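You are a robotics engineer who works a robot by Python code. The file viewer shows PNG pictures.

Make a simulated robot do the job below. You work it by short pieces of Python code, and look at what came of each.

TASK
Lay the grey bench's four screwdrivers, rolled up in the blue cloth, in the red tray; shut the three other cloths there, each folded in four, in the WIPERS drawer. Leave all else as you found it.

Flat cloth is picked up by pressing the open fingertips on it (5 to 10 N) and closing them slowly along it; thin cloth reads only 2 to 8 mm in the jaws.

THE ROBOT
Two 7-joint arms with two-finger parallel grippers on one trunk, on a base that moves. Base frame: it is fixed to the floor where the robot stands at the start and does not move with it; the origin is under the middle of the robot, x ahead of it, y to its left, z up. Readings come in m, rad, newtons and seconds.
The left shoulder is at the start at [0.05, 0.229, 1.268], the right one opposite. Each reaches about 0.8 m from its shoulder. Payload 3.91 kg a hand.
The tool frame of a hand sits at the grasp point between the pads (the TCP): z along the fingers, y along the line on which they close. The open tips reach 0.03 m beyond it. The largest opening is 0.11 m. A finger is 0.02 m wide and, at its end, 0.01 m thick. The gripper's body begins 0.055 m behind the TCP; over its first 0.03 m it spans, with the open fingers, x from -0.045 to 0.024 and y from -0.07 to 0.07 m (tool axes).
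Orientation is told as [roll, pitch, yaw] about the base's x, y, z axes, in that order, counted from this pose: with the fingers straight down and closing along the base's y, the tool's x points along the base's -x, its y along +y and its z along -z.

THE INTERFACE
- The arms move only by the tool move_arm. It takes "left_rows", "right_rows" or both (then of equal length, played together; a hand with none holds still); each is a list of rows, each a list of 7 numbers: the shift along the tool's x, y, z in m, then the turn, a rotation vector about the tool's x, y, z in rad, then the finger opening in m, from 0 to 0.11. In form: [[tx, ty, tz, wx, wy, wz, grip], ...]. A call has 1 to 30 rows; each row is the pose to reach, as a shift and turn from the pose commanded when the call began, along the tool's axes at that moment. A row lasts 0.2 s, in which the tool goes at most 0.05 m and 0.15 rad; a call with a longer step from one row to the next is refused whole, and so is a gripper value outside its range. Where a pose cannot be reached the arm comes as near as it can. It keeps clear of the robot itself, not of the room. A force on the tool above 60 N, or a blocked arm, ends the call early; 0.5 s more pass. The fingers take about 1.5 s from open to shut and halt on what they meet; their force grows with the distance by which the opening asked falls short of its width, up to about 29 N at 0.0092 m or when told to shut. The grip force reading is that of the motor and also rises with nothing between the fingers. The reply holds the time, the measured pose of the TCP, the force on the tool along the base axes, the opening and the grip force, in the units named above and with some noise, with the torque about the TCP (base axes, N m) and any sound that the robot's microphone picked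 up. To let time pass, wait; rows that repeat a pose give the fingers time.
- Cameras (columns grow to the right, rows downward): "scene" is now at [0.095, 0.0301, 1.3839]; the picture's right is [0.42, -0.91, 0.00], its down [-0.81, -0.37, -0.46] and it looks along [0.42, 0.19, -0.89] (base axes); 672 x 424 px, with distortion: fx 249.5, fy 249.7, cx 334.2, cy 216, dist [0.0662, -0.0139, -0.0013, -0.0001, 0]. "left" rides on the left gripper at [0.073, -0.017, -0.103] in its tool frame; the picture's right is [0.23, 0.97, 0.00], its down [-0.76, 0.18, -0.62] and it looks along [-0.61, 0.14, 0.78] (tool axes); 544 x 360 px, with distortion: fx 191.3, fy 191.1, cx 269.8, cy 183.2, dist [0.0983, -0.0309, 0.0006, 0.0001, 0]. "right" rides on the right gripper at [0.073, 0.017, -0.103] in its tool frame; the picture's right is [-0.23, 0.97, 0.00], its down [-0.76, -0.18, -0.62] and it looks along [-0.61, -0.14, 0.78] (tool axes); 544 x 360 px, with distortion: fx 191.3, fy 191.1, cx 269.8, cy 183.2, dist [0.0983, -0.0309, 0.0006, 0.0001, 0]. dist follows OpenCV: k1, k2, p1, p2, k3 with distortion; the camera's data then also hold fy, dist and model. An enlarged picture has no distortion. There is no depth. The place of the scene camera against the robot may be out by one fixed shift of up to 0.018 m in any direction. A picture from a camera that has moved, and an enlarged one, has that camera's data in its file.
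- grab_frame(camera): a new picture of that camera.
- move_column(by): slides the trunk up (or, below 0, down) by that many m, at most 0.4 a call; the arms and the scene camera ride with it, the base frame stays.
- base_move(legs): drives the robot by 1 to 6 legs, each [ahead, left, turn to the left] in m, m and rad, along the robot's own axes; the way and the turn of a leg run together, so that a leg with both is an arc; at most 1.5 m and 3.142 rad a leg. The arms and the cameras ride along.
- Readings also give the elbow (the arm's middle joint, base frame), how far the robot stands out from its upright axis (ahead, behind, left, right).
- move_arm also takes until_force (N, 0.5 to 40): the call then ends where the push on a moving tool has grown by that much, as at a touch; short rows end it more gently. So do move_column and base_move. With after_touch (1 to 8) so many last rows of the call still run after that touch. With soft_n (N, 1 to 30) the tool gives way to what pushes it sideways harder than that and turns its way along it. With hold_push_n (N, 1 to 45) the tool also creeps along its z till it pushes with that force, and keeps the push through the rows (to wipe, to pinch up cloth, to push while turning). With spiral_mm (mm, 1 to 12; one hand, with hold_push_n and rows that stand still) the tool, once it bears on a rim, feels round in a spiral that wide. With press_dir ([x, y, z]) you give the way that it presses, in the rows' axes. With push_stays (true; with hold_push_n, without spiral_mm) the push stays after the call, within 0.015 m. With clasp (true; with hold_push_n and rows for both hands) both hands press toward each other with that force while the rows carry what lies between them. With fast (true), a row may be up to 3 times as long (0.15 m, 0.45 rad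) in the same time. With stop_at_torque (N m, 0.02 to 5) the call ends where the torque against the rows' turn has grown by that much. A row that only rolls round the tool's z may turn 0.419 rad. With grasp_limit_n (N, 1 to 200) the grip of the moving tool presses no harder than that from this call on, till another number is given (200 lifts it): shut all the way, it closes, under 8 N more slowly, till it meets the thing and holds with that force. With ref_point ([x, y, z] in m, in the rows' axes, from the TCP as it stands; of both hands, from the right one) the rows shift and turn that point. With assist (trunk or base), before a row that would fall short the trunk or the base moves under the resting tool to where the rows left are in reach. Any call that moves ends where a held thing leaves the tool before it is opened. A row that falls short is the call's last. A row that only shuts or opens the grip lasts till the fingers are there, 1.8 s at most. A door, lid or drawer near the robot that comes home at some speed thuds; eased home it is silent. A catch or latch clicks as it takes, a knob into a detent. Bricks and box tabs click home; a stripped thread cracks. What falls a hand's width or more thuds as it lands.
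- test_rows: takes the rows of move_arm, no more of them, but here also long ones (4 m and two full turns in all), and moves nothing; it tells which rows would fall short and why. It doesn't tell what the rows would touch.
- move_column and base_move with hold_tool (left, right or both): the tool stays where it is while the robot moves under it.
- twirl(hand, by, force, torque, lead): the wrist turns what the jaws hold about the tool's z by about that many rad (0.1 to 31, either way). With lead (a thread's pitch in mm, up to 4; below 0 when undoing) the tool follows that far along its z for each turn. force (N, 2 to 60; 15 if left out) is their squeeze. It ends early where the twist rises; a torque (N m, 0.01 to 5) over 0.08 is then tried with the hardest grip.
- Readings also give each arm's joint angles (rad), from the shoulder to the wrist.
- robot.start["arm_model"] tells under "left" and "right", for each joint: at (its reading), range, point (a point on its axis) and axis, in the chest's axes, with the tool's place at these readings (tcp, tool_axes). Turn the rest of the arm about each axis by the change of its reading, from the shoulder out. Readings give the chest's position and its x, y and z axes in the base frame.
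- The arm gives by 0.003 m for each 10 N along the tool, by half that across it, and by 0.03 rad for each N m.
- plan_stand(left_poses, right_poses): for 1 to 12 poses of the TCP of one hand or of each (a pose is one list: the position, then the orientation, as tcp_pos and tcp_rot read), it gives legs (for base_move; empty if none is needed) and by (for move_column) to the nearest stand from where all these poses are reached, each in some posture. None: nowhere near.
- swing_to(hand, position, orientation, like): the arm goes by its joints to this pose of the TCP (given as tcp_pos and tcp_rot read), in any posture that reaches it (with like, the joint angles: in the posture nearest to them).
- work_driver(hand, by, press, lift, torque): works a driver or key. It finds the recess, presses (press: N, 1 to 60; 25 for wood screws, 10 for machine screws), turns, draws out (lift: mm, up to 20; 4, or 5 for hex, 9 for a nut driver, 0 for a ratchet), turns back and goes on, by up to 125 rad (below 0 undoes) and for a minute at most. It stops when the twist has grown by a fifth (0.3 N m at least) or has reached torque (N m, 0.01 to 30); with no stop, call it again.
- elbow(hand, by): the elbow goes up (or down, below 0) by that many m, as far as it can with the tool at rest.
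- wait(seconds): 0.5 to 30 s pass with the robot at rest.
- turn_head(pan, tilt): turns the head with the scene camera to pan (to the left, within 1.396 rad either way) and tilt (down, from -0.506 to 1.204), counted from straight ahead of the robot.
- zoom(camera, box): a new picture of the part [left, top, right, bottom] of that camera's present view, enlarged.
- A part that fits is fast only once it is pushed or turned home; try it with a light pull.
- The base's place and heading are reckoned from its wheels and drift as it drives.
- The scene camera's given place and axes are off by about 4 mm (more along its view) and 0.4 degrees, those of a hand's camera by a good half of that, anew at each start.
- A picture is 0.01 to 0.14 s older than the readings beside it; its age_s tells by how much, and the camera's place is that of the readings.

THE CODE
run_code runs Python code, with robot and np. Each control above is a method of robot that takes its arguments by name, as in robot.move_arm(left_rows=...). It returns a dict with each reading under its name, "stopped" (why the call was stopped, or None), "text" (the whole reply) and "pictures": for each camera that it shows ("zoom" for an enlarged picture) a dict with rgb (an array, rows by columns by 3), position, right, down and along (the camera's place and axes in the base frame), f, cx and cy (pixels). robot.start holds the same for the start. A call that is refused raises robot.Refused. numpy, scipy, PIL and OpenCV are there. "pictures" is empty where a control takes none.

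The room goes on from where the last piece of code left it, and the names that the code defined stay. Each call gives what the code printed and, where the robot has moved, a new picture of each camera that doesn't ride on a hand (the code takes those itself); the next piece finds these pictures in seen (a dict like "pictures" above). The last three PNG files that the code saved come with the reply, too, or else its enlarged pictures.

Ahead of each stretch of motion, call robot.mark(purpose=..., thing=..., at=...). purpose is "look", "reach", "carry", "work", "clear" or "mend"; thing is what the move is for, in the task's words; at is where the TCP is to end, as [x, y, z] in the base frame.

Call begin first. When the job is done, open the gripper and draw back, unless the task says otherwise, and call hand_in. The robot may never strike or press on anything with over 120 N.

Request:
begin()

```text
The code runs in /workdir/runs/start0.
t: 0.0
left_tcp_pos: [0.4339, 0.4117, 0.898]
left_tcp_rot: [-0.002, -0.005, -0.003]
left_wrist_force: [0.0, 0.0, 0.0]
left_wrist_torque: [0.0, 0.0, 0.0]
left_grip_width: 0.11
left_grip_force: 0.1
left_joint angles: [0.428, 0.979, -0.545, 1.564, 1.038, -1.525, 0.284]
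left_elbow: [0.141, 0.4809, 1.1101]
right_tcp_pos: [0.4068, -0.0798, 0.9026]
right_tcp_rot: [-0.003, 0.003, 0.0]
right_wrist_force: [0.0, 0.0, 0.0]
right_wrist_torque: [0.0, 0.0, 0.0]
right_grip_width: 0.11
right_grip_force: 0.0
right_joint angles: [0.368, 0.068, -0.559, 1.733, 0.271, -2.007, 0.627]
right_elbow: [0.1773, -0.239, 0.9851]
trunk travel left (down, up): [-0.488, 0.015]
robot x, y, heading: [0.0012, 0.0033, -0.003]
stands out: [0.48, 0.3, 0.55, 0.3]
chest position: [0.0002, 0.0001, 1.2681]
chest axes: [[1.0, 0.0, 0.0], [0.0, 1.0, 0.0], [0.0, 0.0, 1.0]]
head pan, tilt: [0.429, 1.094]
at 0 s; pictures: scene
```

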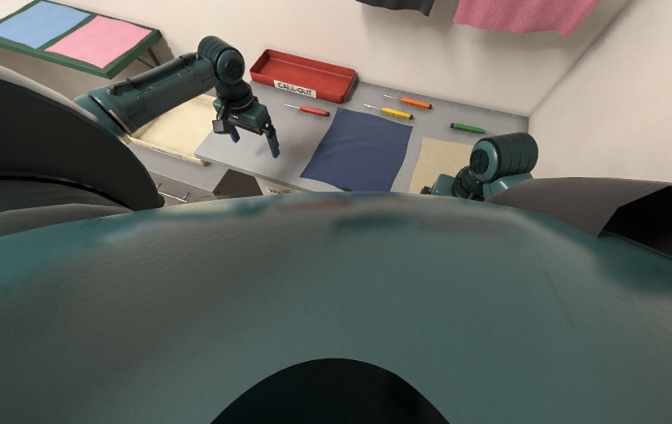

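```python
import os
from PIL import Image
print(robot.start.keys())
print(robot.start['arm_model'])
p=robot.start['pictures']['scene']
print({k:v for k,v in p.items() if k!='rgb'})
def save(p,name,s=1):
    im=Image.fromarray(p['rgb'])
    if s!=1: im=im.resize((int(im.width*s),int(im.height*s)),Image.LANCZOS)
    im.save(name)
r=robot.zoom(camera='scene',box=[100,0,580,240]); print(r['text']); save(r['pictures']['zoom'],'z.png')
l=robot.grab_frame(camera='left'); save(l['pictures']['left'],'l.png',2)
rr=robot.grab_frame(camera='right'); save(rr['pictures']['right'],'r.png',2)
print(l.keys())
```

```text
dict_keys(['stopped', 'text', 't', 'left_tcp_pos', 'left_tcp_rot', 'left_wrist_force', 'left_wrist_torque', 'left_grip_width', 'left_grip_force', 'left_joint angles', 'left_elbow', 'right_tcp_pos', 'right_tcp_rot', 'right_wrist_force', 'right_wrist_torque', 'right_grip_width', 'right_grip_force', 'right_joint angles', 'right_elbow', 'trunk travel left (down, up)', 'robot x, y, heading', 'stands out', 'chest position', 'chest axes', 'head pan, tilt', 'pictures', 'arm_model'])
{'left': {'at': [0.42778, 0.9793, -0.54419, 1.56399, 1.03899, -1.52559, 0.28397], 'range': [[-1.15192, 2.96706], [-0.40143, 2.56563], [-2.56563, 2.56563], [0.03491, 2.51327], [-2.86234, 2.86234], [-2.00713, 2.00713], [-3.00197, 3.00197]], 'point': [[0.05, 0.1646, 0.0], [0.05, 0.229, 0.0], [0.0715, 0.3062, -0.0472], [0.1408, 0.4806, -0.158], [0.2373, 0.47, -0.172], [0.4328, 0.4123, -0.18], [0.4331, 0.4122, -0.235]], 'axis': [[0.0, -1.0, 0.0], [0.9099, 0.0, 0.4148], [-0.2313, -0.8301, 0.5074], [-0.1765, -0.4771, -0.861], [-0.9583, 0.2831, 0.0396], [-0.2833, -0.959, 0.0006], [-0.0052, 0.0021, 1.0]], 'slides': [False, False, False, False, False, False, False], 'tcp': [0.4338, 0.4119, -0.37], 'tool_axes':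 [[-1.0, 0.0031, -0.0052], [0.0031, 1.0, -0.0021], [0.0052, -0.0021, -1.0]]}, 'right': {'at': [0.36774, 0.06789, -0.55938, 1.73276, 0.2714, -2.00661, 0.62692], 'range': [[-1.15192, 2.96706], [-0.40143, 2.56563], [-2.56563, 2.56563], [0.03491, 2.51327], [-2.86234, 2.86234], [-2.00713, 2.00713], [-3.00197, 3.00197]], 'point': [[0.05, -0.1646, 0.0], [0.05, -0.229, 0.0], [0.0834, -0.2353, -0.0866], [0.1773, -0.2394, -0.2832], [0.2575, -0.1879, -0.2606], [0.4076, -0.0791, -0.1754], [0.4074, -0.0792, -0.2304]], 'axis': [[0.0, -1.0, 0.0], [-0.9332, 0.0, -0.3595], [0.3586, -0.0679, -0.931], [0.4745, -0.8457, 0.2444], [0.7355, 0.5334, 0.4177], [0.5868, -0.8098, 0.0009], [-0.0034, -0.0035, -1.0]], 'slides': [False, False, False, False, False, False, False], 'tcp': [0.4069, -0.0797, -0.3654], 'tool_axes': [[-1.0, -0.0002, 0.0034], [-0.0002, 1.0, -0.0035], [-0.0034, -0.0035, -1.0]]}}
{'position': array([0.095 , 0.0301, 1.3839]), 'right': array([ 0.4158, -0.9095,  0.    ]), 'down': array([-0.8083, -0.3696, -0.4583]), 'along': array([ 0.4168,  0.1906, -0.8888]), 'f': 249.5, 'cx': 334.2, 'cy': 216.0, 'fy': 249.7, 'dist': array([ 0.0662, -0.0139, -0.0013, -0.0001,  0.    ]), 'model': 'radial', 'age_s': 0.031}
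1.46 times; it has an f, cx and cy of its own
dict_keys(['stopped', 'text', 'taken', 'pictures'])
at 0 s; pictures: z.png, l.png, r.png
```

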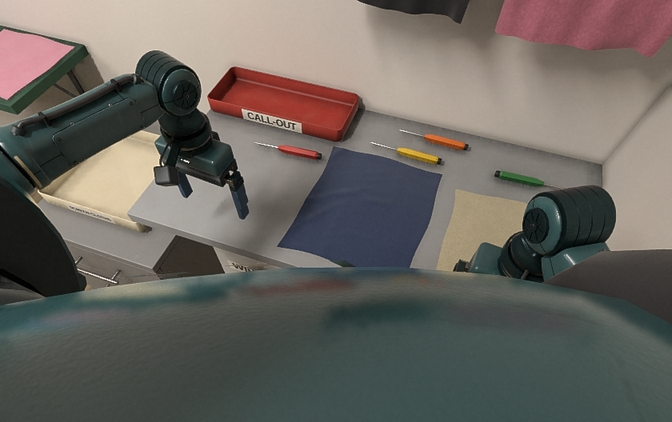

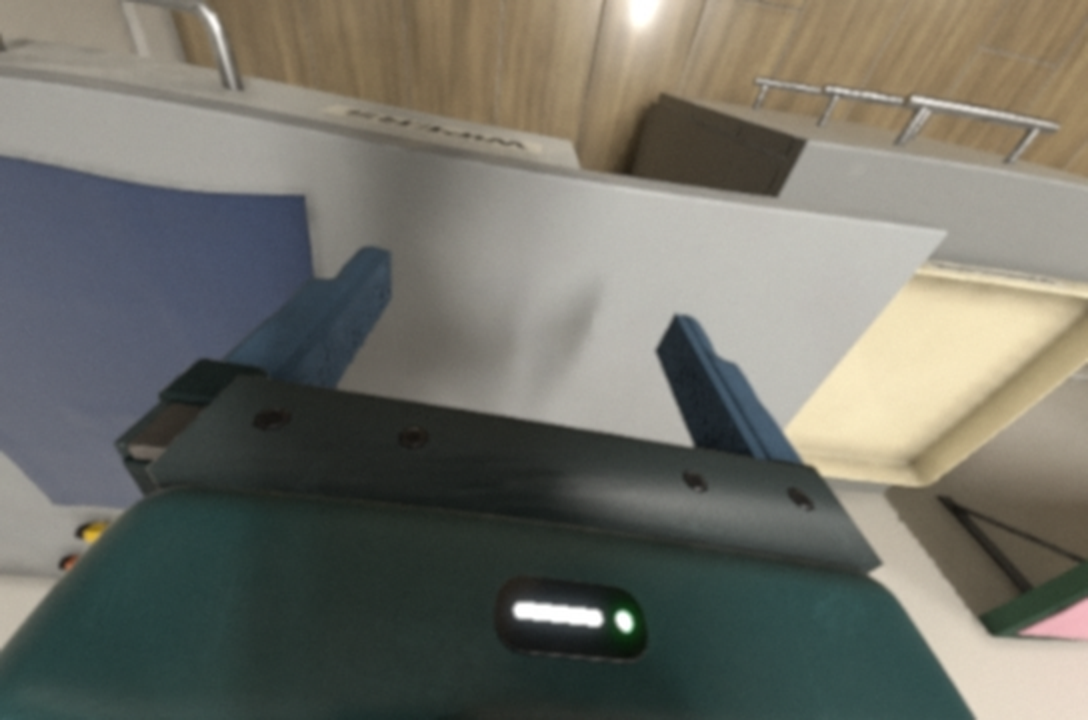

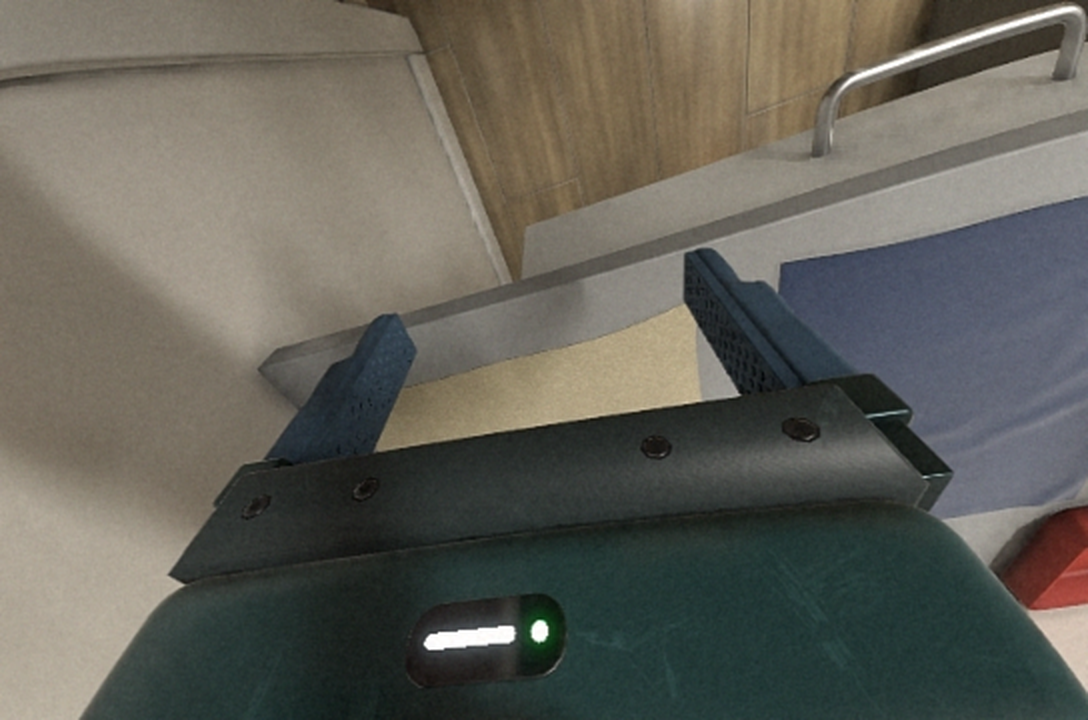

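```python
robot.mark(purpose="look", thing="the cloths at the grey bench", at=[0.4068,-0.0798,0.9026])
r=robot.turn_head(pan=0.1, tilt=0.55); print(r['text'])
```

```text
t: 1.4
left_tcp_pos: [0.4339, 0.4116, 0.898]
left_tcp_rot: [-0.002, -0.005, -0.003]
left_wrist_force: [0.0, 0.1, -0.1]
left_wrist_torque: [-0.01, 0.0, 0.0]
left_grip_width: 0.11
left_grip_force: 0.1
left_joint angles: [0.428, 0.979, -0.545, 1.564, 1.038, -1.525, 0.284]
left_elbow: [0.141, 0.4809, 1.1101]
right_tcp_pos: [0.4068, -0.0798, 0.9026]
right_tcp_rot: [-0.003, 0.003, 0.0]
right_wrist_force: [0.0, -0.2, 0.0]
right_wrist_torque: [0.02, 0.0, 0.0]
right_grip_width: 0.11
right_grip_force: 0.1
right_joint angles: [0.368, 0.068, -0.559, 1.733, 0.271, -2.007, 0.627]
right_elbow: [0.1773, -0.239, 0.9851]
trunk travel left (down, up): [-0.488, 0.015]
robot x, y, heading: [0.0012, 0.0033, -0.003]
stands out: [0.48, 0.3, 0.55, 0.3]
chest position: [0.0002, 0.0001, 1.2681]
chest axes: [[1.0, 0.0, 0.0], [0.0, 1.0, 0.0], [0.0, 0.0, 1.0]]
head pan, tilt: [0.099, 0.552]
at 1 s; pictures: scene
```

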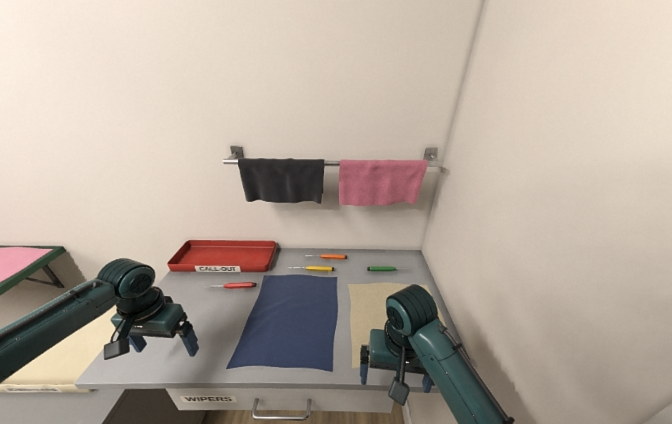

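```python
S1=seen['scene']; print({k:v for k,v in S1.items() if k!='rgb'})
Z={}
for n,b in dict(rail=[210,110,460,260],bench=[150,220,470,424],drawer=[150,330,430,424]).items():
    r=robot.zoom(camera='scene',box=b); Z[n]=r['pictures']['zoom']; save(Z[n],n+'.png',1.6); print(r['text'],Z[n]['rgb'].shape,{k:v for k,v in Z[n].items() if k!='rgb'})
```

```text
{'position': array([0.1349, 0.0106, 1.4336]), 'right': array([ 0.0997, -0.995 ,  0.    ]), 'down': array([-0.5211, -0.0522, -0.8519]), 'along': array([ 0.8476,  0.0849, -0.5237]), 'f': 249.5, 'cx': 334.2, 'cy': 216.0, 'fy': 249.7, 'dist': array([ 0.0662, -0.0139, -0.0013, -0.0001,  0.    ]), 'model': 'radial', 'age_s': 0.055}
2.73 times; it has an f, cx and cy of its own (422, 672, 3) {'position': array([0.1349, 0.0106, 1.4336]), 'right': array([ 0.0997, -0.995 ,  0.    ]), 'down': array([-0.5211, -0.0522, -0.8519]), 'along': array([ 0.8476,  0.0849, -0.5237]), 'f': 681.6, 'cx': 333.7, 'cy': 294.1, 'age_s': 0.055}
2.15 times; it has an f, cx and cy of its own (422, 672, 3) {'position': array([0.1349, 0.0106, 1.4336]), 'right': array([ 0.0997, -0.995 ,  0.    ]), 'down': array([-0.5211, -0.0522, -0.8519]), 'along': array([ 0.8476,  0.0849, -0.5237]), 'f': 535.2, 'cx': 384.5, 'cy': -8.7, 'age_s': 0.055}
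2.48 times; it has an f, cx and cy of its own (422, 672, 3) {'position': array([0.1349, 0.0106, 1.4336]), 'right': array([ 0.0997, -0.995 ,  0.    ]), 'down': array([-0.5211, -0.0522, -0.8519]), 'along': array([ 0.8476,  0.0849, -0.5237]), 'f': 618.1, 'cx': 439.2, 'cy': -91.3, 'age_s': 0.055}
at 1 s; pictures: rail.png, bench.png, drawer.png
```

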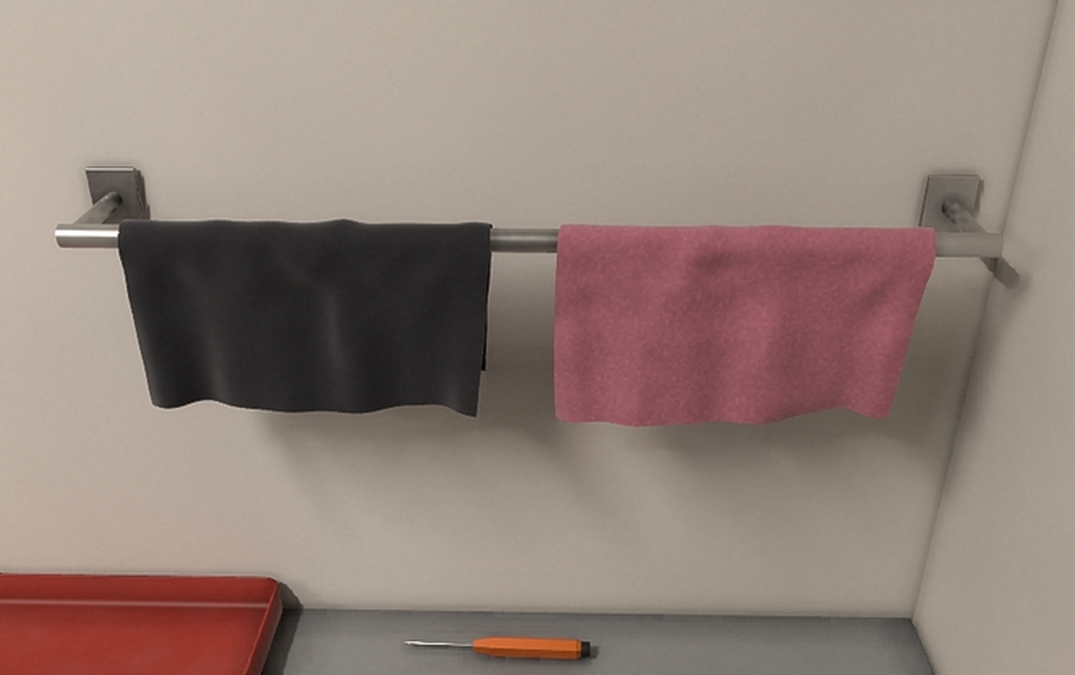

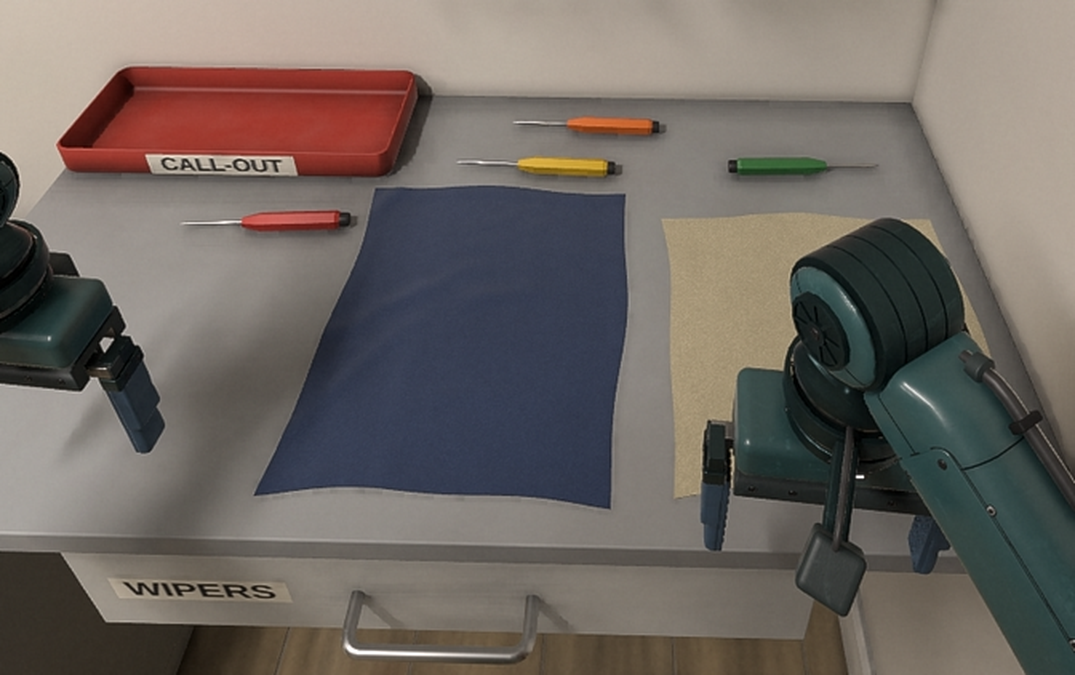

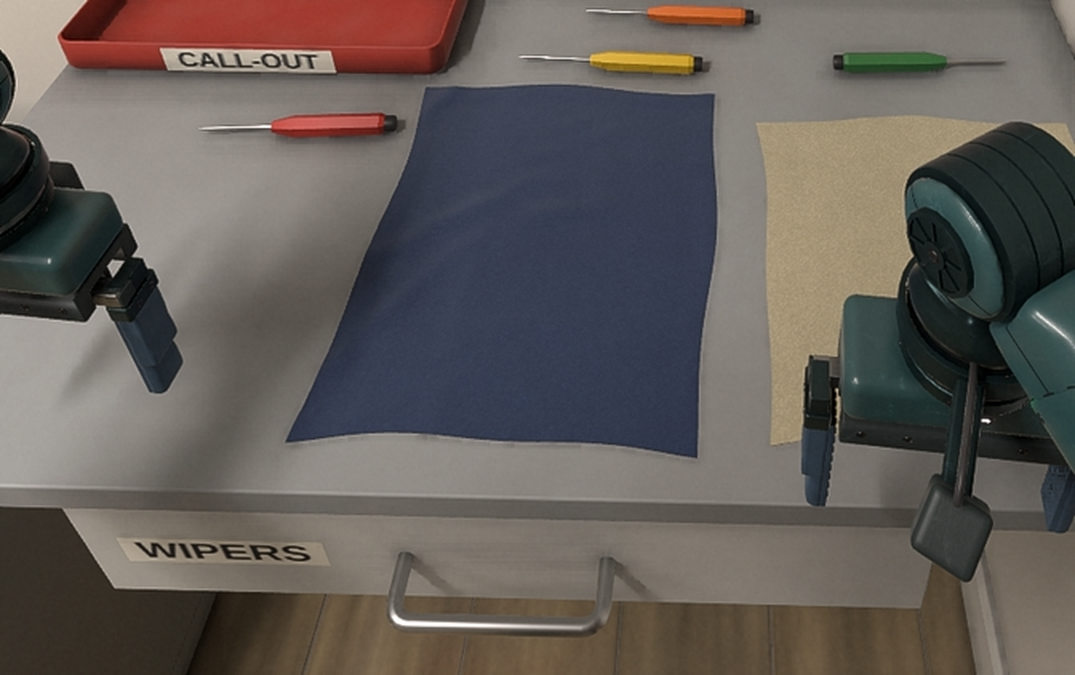

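```python
import cv2
from scipy.spatial.transform import Rotation as Rot
np.set_printoptions(precision=4,suppress=True,linewidth=150)
def Kof(p): return np.array([[p['f'],0,p['cx']],[0,p.get('fy',p['f']),p['cy']],[0,0,1.]])
def Rof(p): return np.array([p['right'],p['down'],p['along']],float).T
def ray(p,u,v,s=1):
    if s!=1: u=(u+.5)/s-.5; v=(v+.5)/s-.5
    d=np.array(p.get('dist',np.zeros(5)),float)
    n=cv2.undistortPointsIter(np.array([[[u,v]]],float),Kof(p),d,None,None,(3,100,1e-9))[0,0]
    w=Rof(p)@np.array([n[0],n[1],1.]); return np.array(p['position'],float),w/np.linalg.norm(w)
def onp(p,u,v,val,ax=2,s=1):
    o,w=ray(p,u,v,s); return o+w*(val-o[ax])/w[ax]
def tri(*rays):
    A=np.zeros((3,3));b=np.zeros(3)
    for o,w in rays:
        M=np.eye(3)-np.outer(w,w);A+=M;b+=M@o
    x=np.linalg.solve(A,b)
    return x,[round(float(np.linalg.norm((np.eye(3)-np.outer(w,w))@(x-o))),4) for o,w in rays]
def proj(p,X,s=1):
    X=np.atleast_2d(np.array(X,float)); c=(X-p['position'])@Rof(p)
    uv,_=cv2.projectPoints(c,np.zeros(3),np.zeros(3),Kof(p),np.array(p.get('dist',np.zeros(5)),float))
    return (uv[:,0]+.5)*s-.5
L0=l['pictures']['left'];R0=rr['pictures']['right'];S0=robot.start['pictures']['scene']
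B=Z['bench'];D=Z['drawer'];RL=Z['rail']
print('blue NL',tri(ray(L0,305,196,2),ray(B,254,495,1.6),ray(S0,300,176)))
print('blue NR',tri(ray(R0,780,263,2),ray(B,610,508,1.6)))
print('bench NL corner',tri(ray(L0,947,232,2),ray(S1,75,384),ray(S0,195,153)))
print('handle L base',tri(ray(L0,233,86,2),ray(R0,1065,76,2),ray(D,406,557,1.6)))
print('handle R base',tri(ray(R0,821,152,2),ray(D,607,562,1.6)))
print('drawer BR',tri(ray(R0,526,227,2),ray(D,919,608,1.6)))
print('drawer BL',tri(ray(L0,572,140,2),ray(D,114,588,1.6)))
print('pink BL',tri(ray(S0,454,22),ray(RL,556,419,1.6)))
print('black BR',tri(ray(S0,429,16),ray(RL,477,416,1.6)))
print('back corner',tri(ray(S0,529,117),ray(B,912,103,1.6)))
```

```text
blue NL (array([0.4401, 0.2985, 0.8034]), [0.0012, 0.0027, 0.0037])
blue NR (array([0.4568, 0.0471, 0.7964]), [0.0015, 0.0015])
bench NL corner (array([0.3899, 0.6247, 0.7903]), [0.0038, 0.0042, 0.0025])
handle L base (array([0.4189, 0.229 , 0.7174]), [0.0017, 0.0016, 0.0014])
handle R base (array([0.4288, 0.1018, 0.7153]), [0.0008, 0.0008])
drawer BR (array([ 0.44  , -0.1001,  0.676 ]), [0.0005, 0.0005])
drawer BL (array([0.4022, 0.4303, 0.6721]), [0.0029, 0.0029])
pink BL (array([0.7993, 0.0597, 1.0654]), [0.0024, 0.0024])
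black BR (array([0.7899, 0.1147, 1.0705]), [0.0013, 0.0013])
back corner (array([ 0.9088, -0.2449,  0.8229]), [0.0009, 0.0009])
at 1 s; pictures: none, as the robot has not moved
```

```python
H=0.80
def b(u,v,z=H): return onp(B,u,v,z,s=1.6)
for n,uv in dict(blueNL=(254,495),blueNR=(610,508),blueFR=(625,195),blueFL=(375,188),yelNL=(675,498),yelFL=(662,219),yelFR=(930,220),
  backR=(912,103),backL=(433,96),edgeL=(0,535),edgeR=(700,549),sideL=(63,172),sideL2=(20,220),sideR=(1075,465),trayNLb=(68,172),trayNRb=(390,176)).items(): print(n,b(*uv))
for n,uv in dict(trayNL=(57,148),trayNR=(386,152),trayFR=(417,73),trayFL=(120,68)).items(): print(n,b(*uv,z=H+.035))
for n,(a,c,e) in dict(red=((181,224),(243,221),(351,219)),yel=((457,162),(518,165),(615,168)),ora=((513,123),(567,124),(660,127)),grn=((878,166),(829,165),(728,166))).items():
    print(n,b(*a,z=H+.008),b(*c,z=H+.01),b(*e,z=H+.01))
# top-down view
def ortho(p,x0,x1,y0,y1,z,res=0.001):
    xs=np.arange(x1,x0,-res);ys=np.arange(y1,y0,-res)
    X,Y=np.meshgrid(xs,ys,indexing='ij');P=np.stack([X.ravel(),Y.ravel(),np.full(X.size,z)],1)
    c=(P-p['position'])@Rof(p); n=c[:,:2]/np.maximum(c[:,2:],1e-6)
    d=np.array(p.get('dist',np.zeros(5)));r2=(n**2).sum(1);k=1+d[0]*r2+d[1]*r2**2
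    xd=n[:,0]*k+2*d[2]*n[:,0]*n[:,1]+d[3]*(r2+2*n[:,0]**2); yd=n[:,1]*k+d[2]*(r2+2*n[:,1]**2)+2*d[3]*n[:,0]*n[:,1]
    u=xd*p['f']+p['cx'];v=yd*p.get('fy',p['f'])+p['cy']; u[r2>3.5]=-9
    im=cv2.remap(p['rgb'],u.reshape(X.shape).astype('f4'),v.reshape(X.shape).astype('f4'),cv2.INTER_CUBIC).copy()
    ov=im.copy()
    for x in np.arange(np.ceil(x0/.05)*.05,x1,.05):
        i=int(round((x1-x)/res));cv2.line(ov,(0,i),(im.shape[1],i),(0,255,255),1);cv2.putText(im,'%.2f'%x,(2,i-2),0,.4,(255,255,0),1);cv2.putText(ov,'%.2f'%x,(2,i-2),0,.4,(255,255,0),1)
    for y in np.arange(np.ceil(y0/.05)*.05,y1,.05):
        j=int(round((y1-y)/res));cv2.line(ov,(j,0),(j,im.shape[0]),(0,255,255),1);cv2.putText(im,'%.2f'%y,(j+2,12),0,.4,(255,255,0),1);cv2.putText(ov,'%.2f'%y,(j+2,12),0,.4,(255,255,0),1)
    return cv2.addWeighted(im,.75,ov,.25,0)
Image.fromarray(ortho(B,.3,1.0,-.35,.7,H)).save('o.png')
```

```text
blueNL [0.4401 0.3022 0.8   ]
blueNR [0.4567 0.0468 0.8   ]
blueFR [0.7603 0.0636 0.8   ]
blueFL [0.7446 0.3186 0.8   ]
yelNL [0.4682 0.0011 0.8   ]
yelFL [0.7319 0.0246 0.8   ]
yelFR [ 0.7567 -0.2364  0.8   ]
backR [ 0.9383 -0.2536  0.8   ]
backL [0.8956 0.3013 0.8   ]
edgeL [0.3968 0.4648 0.8   ]
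edgeR [ 0.4361 -0.0172  0.8   ]
sideL [0.7345 0.6506 0.8   ]
sideL2 [0.6679 0.6496 0.8   ]
sideR [ 0.5214 -0.2924  0.8   ]
trayNLb [0.735  0.6454 0.8   ]
trayNRb [0.7628 0.3089 0.8   ]
trayNL [0.7333 0.6438 0.835 ]
trayNR [0.761  0.3075 0.835 ]
trayFR [0.8924 0.3151 0.835 ]
trayFL [0.8674 0.6594 0.835 ]
red [0.6719 0.4841 0.808 ] [0.6797 0.4252 0.81  ] [0.6925 0.3228 0.81  ]
yel [0.7819 0.242  0.808 ] [0.7818 0.1771 0.81  ] [0.7874 0.0765 0.81  ]
ora [0.8486 0.1962 0.808 ] [0.8506 0.136  0.81  ] [0.8559 0.0337 0.81  ]
grn [ 0.8197 -0.1952  0.808 ] [ 0.8139 -0.1442  0.81  ] [ 0.802  -0.0398  0.81  ]
at 1 s; pictures: o.png
```

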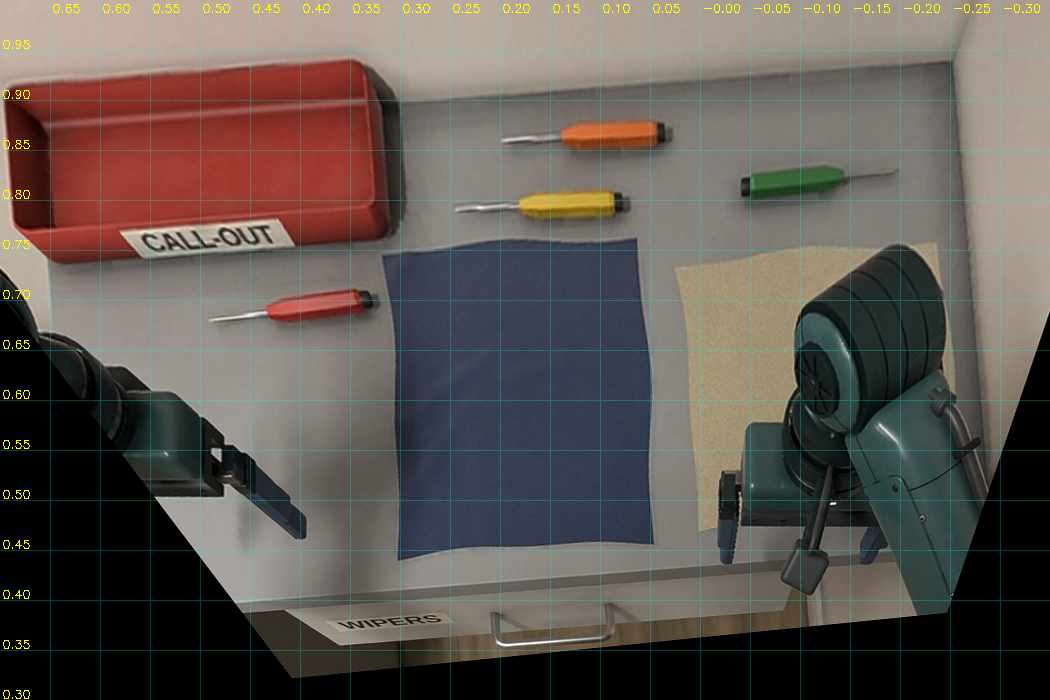

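```python
R0m=np.diag([-1.,1,-1])
def Rm(rpy): return Rot.from_euler('xyz',rpy).as_matrix()@R0m
def rpy_of(R): return Rot.from_matrix(R@R0m).as_euler('xyz')
ST=dict(robot.start)
def pose(h): return np.array(ST[h+'_tcp_pos'],float),Rm(ST[h+'_tcp_rot'])
def rel(p0,R0_,p,R,g): return list(R0_.T@(np.array(p)-p0))+list(Rot.from_matrix(R0_.T@R).as_rotvec())+[float(g)]
p0,Rr=pose('right')
for x in [0.3,0.25,0.2,0.15,0.1]:
    t=robot.test_rows(right_rows=[rel(p0,Rr,[0.35,0,0.68],Rm([0,0,0]),.11),rel(p0,Rr,[x,0,0.68],Rm([0,0,0]),.11)])
    print(x,t['text'])
print(t.keys())
print(robot.plan_stand(left_poses=[[0.685,0.39,0.833,0,0,-1.49],[0.785,0.135,0.833,0,0,-1.49],[0.835,0.09,0.833,0,0,-1.49]],right_poses=[[0.81,-0.1,0.833,0,0,1.65]]))
```

```text
0.3 every row is in reach
0.25 right hand would fall short: row 2 (row 2: the arm would meet the robot's body; short by 0.006 m and 0.0 rad; the last pose is in reach with the trunk moved by -0.05 m; with assist the robot looks for a place from which the rows are in reach)
0.2 right hand would fall short: row 2 (row 2: the arm would meet the robot's body; short by 0.055 m and 0.0 rad; no clear posture reaches the last pose from here; it does with the base -0.071 m ahead and 0.071 to the left; it does with the tool turned by [0.0, 0.262, 0.0] rad about the base axes; with assist the robot looks for a place from which the rows are in reach)
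0.15 right hand would fall short: row 2 (row 2: the arm would meet the robot's body; short by 0.105 m and 0.0 rad; no clear posture reaches the last pose from here; it does with the base -0.071 m ahead and 0.071 to the left and the trunk moved by -0.15; with assist the robot looks for a place from which the rows are in reach)
0.1 right hand would fall short: row 2 (row 2: the arm would meet the robot's body; short by 0.155 m and 0.0 rad; no clear posture reaches the last pose from here; it does with the base -0.2 m ahead and 0.0 to the left; with assist the robot looks for a place from which the rows are in reach)
dict_keys(['stopped', 'text', 'right hand would fall short', 'pictures'])
{'stopped': None, 'text': 'legs: None\nby: None', 'legs': None, 'by': None, 'pictures': {}}
at 1 s; pictures: scene
```

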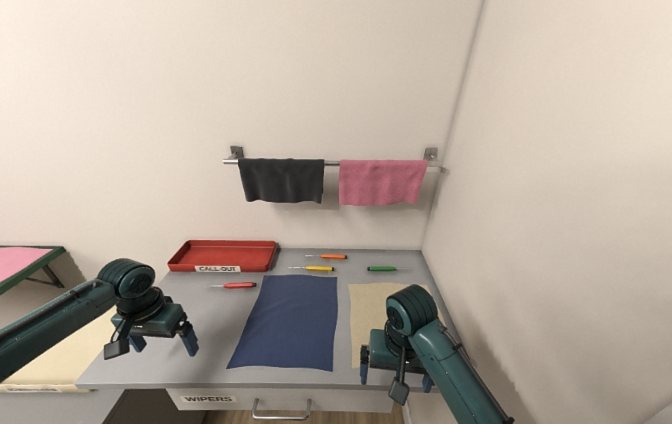

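```python
import re
AM=robot.start['arm_model']
def fk(h,q):
    m=AM[h];T=np.eye(4);pts=[];axs=[]
    for i in range(7):
        a=np.array(m['axis'][i]);a=a/np.linalg.norm(a);pt=np.array(m['point'][i])
        pts.append(T[:3,:3]@pt+T[:3,3]);axs.append(T[:3,:3]@a)
        R=Rot.from_rotvec(a*(q[i]-m['at'][i])).as_matrix();M=np.eye(4);M[:3,:3]=R;M[:3,3]=pt-R@pt;T=T@M
    return T[:3,:3]@np.array(m['tcp'])+T[:3,3],T[:3,:3]@np.array(m['tool_axes']).T,np.array(pts),np.array(axs)
for h in('left','right'):
    p,R,pts,_=fk(h,AM[h]['at']);print(np.linalg.norm(pts[3]-pts[1]),np.linalg.norm(pts[5]-pts[3]),np.linalg.norm(p-pts[5]))
    p,R,pts,_=fk(h,[0,0,0,0.035,0,0,0]);print(p,pts,np.linalg.norm(pts[5]-pts[1]))
for nm,kw in dict(a=dict(left_poses=[[0.685,0.39,0.833,0,0,-1.49],[0.785,0.135,0.833,0,0,-1.49]]),b=dict(left_poses=[[0.835,0.09,0.833,0,0,-1.49]]),c=dict(right_poses=[[0.81,-0.1,0.833,0,0,1.65],[0.835,0.09,0.833,0,0,1.65]])).items():
    print(nm,robot.plan_stand(**kw)['text'])
p0,Rr=pose('right')
for z in [0.62,0.7,0.78,0.86,0.94,1.02]:
    Rq=Rm([0,0.9,0])
    t=robot.test_rows(right_rows=[rel(p0,Rr,[0.28,-0.1,z],Rq,0),rel(p0,Rr,[0.28,0,z],Rq,0),rel(p0,Rr,[0.0,0,z],Rq,0)])
    print(z,Rq[:,2],t['text'][:260])
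```

```text
0.31066251785498683 0.3006873625545311 0.19000305260705683
[ 0.0672  0.229  -0.8004] [[ 0.05    0.1646  0.    ]
 [ 0.05    0.229   0.    ]
 [ 0.05    0.229  -0.093 ]
 [ 0.0699  0.229  -0.31  ]
 [ 0.0533  0.2289 -0.4067]
 [ 0.0605  0.229  -0.6106]
 [ 0.0625  0.229  -0.6655]] 0.6106485989398535
0.3106697442622954 0.3005911176332395 0.1900022368289384
[ 0.0672 -0.229  -0.8003] [[ 0.05   -0.1646  0.    ]
 [ 0.05   -0.229   0.    ]
 [ 0.05   -0.229  -0.093 ]
 [ 0.07   -0.229  -0.31  ]
 [ 0.0535 -0.229  -0.4066]
 [ 0.0606 -0.229  -0.6105]
 [ 0.0626 -0.229  -0.6654]] 0.6105548524285908
a legs: [[0.15, 0.075, 0.0], [0.0, 0.0, -0.524]]
by: -0.2
b legs: [[0.15, 0.075, 0.0], [0.0, 0.0, -1.047]]
by: -0.1
c legs: [[0.225, 0.075, 0.0], [0.0, 0.0, 0.524]]
by: -0.3
0.62 [-0.7833  0.     -0.6216] right hand would fall short: row 1, 2, 3 (row 1: joint 4 at its end (1 is at the shoulder); short by 0.053 m and 0.14 rad; no clear posture reaches the last pose from here; it does with the base -0.2 m ahead and 0.0 to the left and the trunk moved by -0.15; wi
0.7 [-0.7833  0.     -0.6216] right hand would fall short: row 2, 3 (row 2: joint 4 at its end (1 is at the shoulder); short by 0.057 m and 0.0 rad; no clear posture reaches the last pose from here; it does with the base -0.2 m ahead and 0.0 to the left and the trunk moved by -0.15; with a
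0.78 [-0.7833  0.     -0.6216] right hand would fall short: row 3 (row 3: the arm would meet the robot's body; short by 0.191 m and 0.0 rad; no clear posture reaches the last pose from here; it does with the base -0.2 m ahead and 0.0 to the left; with assist the robot looks for a place from
0.86 [-0.7833  0.     -0.6216] right hand would fall short: row 3 (row 3: the arm would meet the robot's body; short by 0.134 m and 0.0 rad; no clear posture reaches the last pose from here; it does with the base -0.141 m ahead and 0.141 to the left; with assist the robot looks for a place 
0.94 [-0.7833  0.     -0.6216] right hand would fall short: row 3 (row 3: the arm would meet the robot's body; short by 0.134 m and 0.0 rad; no clear posture reaches the last pose from here; it does with the base -0.141 m ahead and 0.141 to the left; with assist the robot looks for a place 
1.02 [-0.7833  0.     -0.6216] right hand would fall short: row 3 (row 3: the arm would meet the robot's body; short by 0.134 m and 0.0 rad; no clear posture reaches the last pose from here; it does with the base -0.141 m ahead and 0.141 to the left; with assist the robot looks for a place
at 1 s; pictures: scene
```

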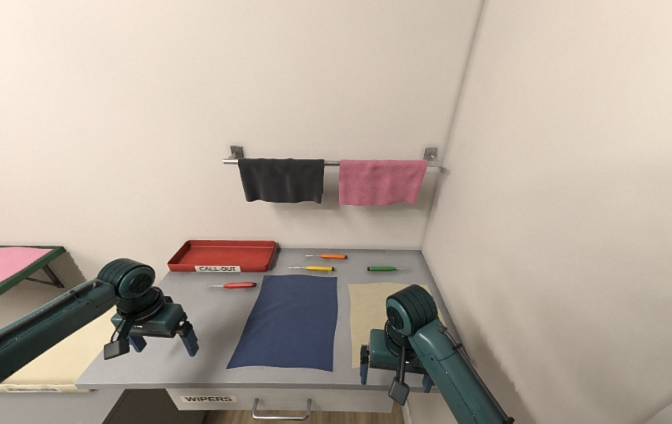

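```python
p0,Rr=pose('right')
def short(t):
    return re.findall(r'\(row (\d): ([^;]*); short by ([\d.]+)',t['text'])
for y in [0,-0.1,-0.18]:
  for z in [0.6,0.64,0.68,0.72,0.76,0.8,0.84,0.9]:
    Rq=Rm([0,0.45,0])@Rot.from_rotvec([0,0,np.pi/2]).as_matrix()
    t=robot.test_rows(right_rows=[rel(p0,Rr,[0.3,-0.1,0.75],Rq,0),rel(p0,Rr,[0.25,y,z],Rq,0),rel(p0,Rr,[0.0,y,z],Rq,0)])
    print(y,z,short(t))
```

```text
0 0.6 [('2', 'the arm is stretched', '0.01')]
0 0.64 [('3', "the arm would meet the robot's body", '0.232')]
0 0.68 [('3', "the arm would meet the robot's body", '0.232')]
0 0.72 [('3', "the arm would meet the robot's body", '0.232')]
0 0.76 [('3', "the arm would meet the robot's body", '0.233')]
0 0.8 [('3', "the arm would meet the robot's body", '0.177')]
0 0.84 [('3', "the arm would meet the robot's body", '0.176')]
0 0.9 [('3', 'joint 6, 7 at its end (1 is at the shoulder)', '0.188')]
-0.1 0.6 [('3', "the arm would meet the robot's body", '0.233')]
-0.1 0.64 [('3', "the arm would meet the robot's body", '0.234')]
-0.1 0.68 [('3', "the arm would meet the robot's body", '0.233')]
-0.1 0.72 [('3', "the arm would meet the robot's body", '0.233')]
-0.1 0.76 [('3', "the arm would meet the robot's body", '0.233')]
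-0.1 0.8 [('3', "the arm would meet the robot's body", '0.169')]
-0.1 0.84 [('3', "the arm would meet the robot's body", '0.176')]
-0.1 0.9 [('3', "the arm would meet the robot's body", '0.176')]
-0.18 0.6 [('3', "the arm would meet the robot's body", '0.233')]
-0.18 0.64 [('3', "the arm would meet the robot's body", '0.233')]
-0.18 0.68 [('3', "the arm would meet the robot's body", '0.233')]
-0.18 0.72 [('3', "the arm would meet the robot's body", '0.233')]
-0.18 0.76 [('3', "the arm would meet the robot's body", '0.233')]
-0.18 0.8 [('3', "the arm would meet the robot's body", '0.13')]
-0.18 0.84 [('3', "the arm would meet the robot's body", '0.13')]
-0.18 0.9 [('3', "the arm would meet the robot's body", '0.13')]
at 1 s; pictures: scene
```

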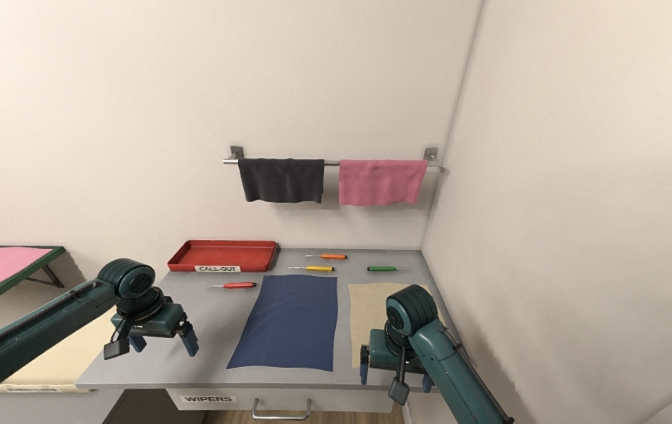

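```python
YAW=0.078; O=np.array([0.421,0.165,0.0])
RB=Rot.from_euler('z',YAW).as_matrix()
def W(u,v,z): return O+RB@np.array([u,v,0])+np.array([0,0,z])
def U(p): return RB.T@(np.array(p,float)-O)
print('cab floor corner',U(onp(L0,662,95,0,s=2)),U(onp(L0,631,172,0,s=2)))
x,e=tri(ray(L0,804,140,2),ray(S1,125,390));print('cab top?',U(x),e)
x,e=tri(ray(L0,804,140,2),ray(S0,213,191));print('cab top?',U(x),e)
x,e=tri(ray(L0,912,101,2),ray(S0,190,196));print('cab handle?',U(x),e)
print('wall floor',U(onp(R0,408,60,0,s=2)),U(onp(R0,500,280,0,s=2)),U(onp(R0,424,55,0,s=2)))
x,e=tri(ray(R0,842,88,2),ray(D,595,627,1.6));print('handle R bend',U(x),e)
x,e=tri(ray(R0,1074,12,2),ray(D,398,622,1.6),ray(L0,208,10,2));print('handle L bend',U(x),e)
x,e=tri(ray(R0,275,349,2),ray(S1,464,388));print('bench NR',U(x),e, U(onp(R0,259,370,H,s=2)))
for n,p in dict(NL=[0.3899,0.6247,0.79],hL=[0.4189,0.229,0.7174],hR=[0.4288,0.1018,0.7153],dBR=[0.44,-0.1001,0.676],dBL=[0.4022,0.4303,0.6721],pinkBL=[0.7993,0.0597,1.0654],blkBR=[0.7899,0.1147,1.0705],back=[0.9383,-0.2536,0.8],back2=[0.8956,0.3013,0.8]).items(): print(n,U(p))
def onu(p,a,c,u,s=1):
    o,w=ray(p,a,c,s);o2=U(o);w2=RB.T@w;return o2+w2*(u-o2[0])/w2[0]
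print('plates',onu(RL,112,197,0.485,1.6),onu(RL,950,207,0.485,1.6))
for u in (0.36,0.38,0.40): print(u,onu(RL,57,236,u,1.6),onu(RL,525,240,u,1.6),onu(RL,1002,245,u,1.6), onu(RL,525,229,u,1.6)[2]-onu(RL,525,252,u,1.6)[2])
r=robot.zoom(camera='right',box=[0,0,272,180]);save(r['pictures']['zoom'],'z.png',1.5)
```

```text
cab floor corner [-0.0006  0.4941  0.    ] [0.1441 0.4746 0.    ]
cab top? [-0.0263  0.329   0.8258] [0.0087, 0.0087]
cab top? [-0.0126  0.475   0.6034] [0.0045, 0.0045]
cab handle? [-0.0478  0.5699  0.5678] [0.0026, 0.0026]
wall floor [-0.1657 -0.4791  0.    ] [ 0.3231 -0.4773  0.    ] [-0.1633 -0.445   0.    ]
handle R bend [-0.0322 -0.06    0.7196] [0.0009, 0.0009]
handle L bend [-0.03    0.0607  0.7148] [0.0012, 0.0014, 0.0026]
bench NR [-0.0179 -0.4028  0.8275] [0.006, 0.006] [-0.001  -0.4493  0.8   ]
NL [0.0048 0.4607 0.79  ]
hL [0.0029 0.064  0.7174]
hR [ 0.0029 -0.0636  0.7153]
dBR [-0.0017 -0.2658  0.676 ]
dBL [0.0019 0.266  0.6721]
pinkBL [ 0.3689 -0.1345  1.0654]
blkBR [ 0.3639 -0.0789  1.0705]
back [ 0.4831 -0.4576  0.8   ]
back2 [0.4838 0.0989 0.8   ]
plates [0.485  0.1962 1.185 ] [ 0.485  -0.4169  1.1818]
0.36 [0.36   0.184  1.1994] [ 0.36   -0.1115  1.1991] [ 0.36   -0.4082  1.1982] 0.014970659831994526
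0.38 [0.38   0.1936 1.1923] [ 0.38   -0.1109  1.1919] [ 0.38   -0.4166  1.191 ] 0.01542620662908134
0.4 [0.4    0.2032 1.1851] [ 0.4    -0.1103  1.1848] [ 0.4    -0.425   1.1838] 0.015881753426168155
at 1 s; pictures: z.png
```

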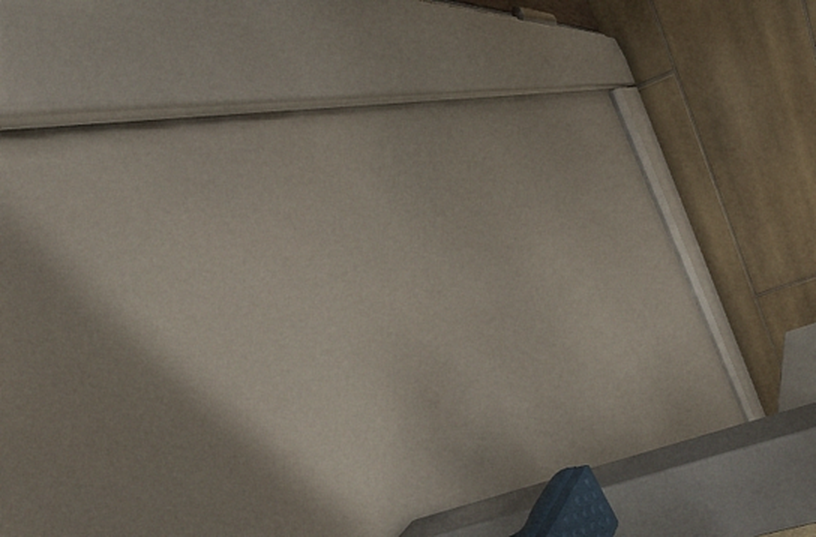

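```python
from scipy.spatial.transform import Slerp
def ori(z,y):
    "tool rotation (base frame) from finger direction z and closing direction y given in bench frame"
    z=np.array(z,float);z/=np.linalg.norm(z);y=np.array(y,float);y=y-z*(y@z);y/=np.linalg.norm(y)
    return RB@np.array([np.cross(y,z),y,z]).T
def OR(yaw=0,fw=0,side=0):
    "deg: yaw of the closing line, then fingers leaned to the left by side, then forward by fw (bench frame)"
    return RB@Rot.from_euler('y',-np.radians(fw)).as_matrix()@Rot.from_euler('x',np.radians(side)).as_matrix()@Rot.from_euler('z',np.radians(yaw)).as_matrix()@R0m
def TIP(u,v,z,R): return W(u,v,z)-0.03*R[:,2]
def upd(r):
    for k,v in r.items():
        if k not in('pictures','text'): ST[k]=v
    return r
def rep(r=None):
    if r is not None:
        extra=[l for l in r['text'].split('\n') if not re.match(r'(t|left_\w+( angles)?|right_\w+( angles)?|trunk travel.*|robot x.*|stands out|chest \w+|head pan.*):',l)]
        print('stopped:',r['stopped'],extra)
    for h in('left','right'):
        p,R=pose(h)
        print(h,'tip',U(p+.03*R[:,2]),'z',(RB.T@R[:,2]).round(2),'y',(RB.T@R[:,1]).round(2),'w',ST[h+'_grip_width'],'gf',ST[h+'_grip_force'],'F',(RB.T@np.array(ST[h+'_wrist_force'])).round(1),'\n    elbow',U(ST[h+'_elbow']).round(3),'q',ST[h+'_joint angles'])
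    print('t',ST['t'],'chest',U(ST['chest position']),'base',ST['robot x, y, heading'])
GC={'left':0.11,'right':0.11}
def dense(h,wps,rnd=0.03,start=None):
    p0,R0_=pose(h) if start is None else start
    P=[p0]+[np.array(w[0],float) for w in wps];Rs=[R0_]+[w[1] for w in wps];G=[GC[h]]
    for w in wps: G.append(G[-1] if len(w)<3 or w[2] is None else w[2])
    return P,Rs,G
def plan(ways,v=0.04,w=0.13,smooth=0.3,n=None,ease=True):
    "ways: {hand:[(p,R,g),...]} equal counts; returns rows along a rounded path"
    D={h:dense(h,x) for h,x in ways.items()};m=len(next(iter(ways.values())))
    vs=np.broadcast_to(v,(m,))
    T=[max(max(np.linalg.norm(P[i+1]-P[i])/vs[i],Rot.from_matrix(Rs[i].T@Rs[i+1]).magnitude()/w,0.3) for P,Rs,G in D.values()) for i in range(m)]
    tt=np.r_[0,np.cumsum(T)]
    N=n or int(np.ceil(tt[-1]*(1.12 if ease else 1)))
    s=np.arange(1,N+1)/N
    if ease: s=s-0.10*np.sin(2*np.pi*s)/(2*np.pi)
    s=s*tt[-1];out={}
    for h,(P,Rs,G) in D.items():
        P=np.array(P);sl=Slerp(tt,Rot.from_matrix(np.array(Rs)));rows=[]
        for t in s:
            hw=min(smooth*2,t,tt[-1]-t);ts=np.clip(np.linspace(t-hw,t+hw,9),0,tt[-1])
            p=np.array([np.interp(ts,tt,P[:,k]).mean() for k in range(3)]);R=sl(ts).mean().as_matrix()
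            rows.append(rel(P[0],Rs[0],p,R,float(np.clip(np.interp(t,tt,G),0,.11))))
        out[h+'_rows']=rows
    return out
def go(left=None,right=None,v=0.04,w=0.13,smooth=0.3,n=None,hold=0,test=False,check=True,quiet=False,**kw):
    ways={h:x for h,x in(('left',left),('right',right)) if x}
    rows=plan(ways,v,w,smooth,n)
    for k in rows: rows[k]+= [rows[k][-1]]*hold
    N=len(next(iter(rows.values())))
    assert N<=30,N
    if test or check:
        t=robot.test_rows(**rows)
        if test: print(N,'rows',t['text']);return rows
        if 'fall short' in t['text']: raise RuntimeError(t['text'])
    r=upd(robot.move_arm(**rows,**kw))
    for h in ways: GC[h]=rows[h+'_rows'][-1][6]
    if not quiet: rep(r)
    return r
def mark(purpose,thing,at): robot.mark(purpose=purpose,thing=thing,at=[round(float(x),4) for x in at])
def cam(c,s=2,name=None):
    p=robot.grab_frame(camera=c)['pictures'][c];save(p,name or c+'.png',s);return p
def zm(c,box,name='z.png',s=1.6):
    p=robot.zoom(camera=c,box=[int(round(x)) for x in box])['pictures']['zoom'];save(p,name,s);return p
upd(robot.start)
mark('reach','screwdrivers',[0.46,0.22,1.04])
r=go(left=[([0.46,0.22,1.04],Rm([0,0,-np.pi/2]),0.05)],right=[([0.47,-0.15,1.04],Rm([0,0,np.pi/2]),0.05)])
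L1=cam('left');R1=cam('right')
```

```text
stopped: stopped in row 3 (right hand): the arm was blocked (forearm on something outside); the commanded pose is now the measured one ["left joints allow a turn about the tool's z of: [3.316, -4.189]", "right joints allow a turn about the tool's z of: [2.443, -4.189]", 'the right forearm leant on something, up to 29 N', 'stops so far: 1', 'stopped in row 3 (right hand): the arm was blocked (forearm on something outside); the commanded pose is now the measured one']
left tip [0.0328 0.2307 0.8791] z [ 0.01 -0.   -1.  ] y [ 0.2   0.98 -0.  ] w 0.0979 gf 0.0 F [-0.2  0.2 -0.1] 
    elbow [-0.251  0.336  1.112] q [0.456, 0.977, -0.564, 1.607, 1.044, -1.555, 0.208]
right tip [-0.031  -0.2448  0.8836] z [-0.  0. -1.] y [-0.05  1.    0.  ] w 0.0979 gf 0.0 F [ 0.1 -0.   0. ] 
    elbow [-0.261 -0.403  0.993] q [0.422, 0.127, -0.613, 1.747, 0.377, -2.011, 0.576]
t 2.3 chest [-0.4329 -0.1303  1.2679] base [0.0012, 0.0033, -0.003]
at 2 s; pictures: scene, left.png, right.png
```

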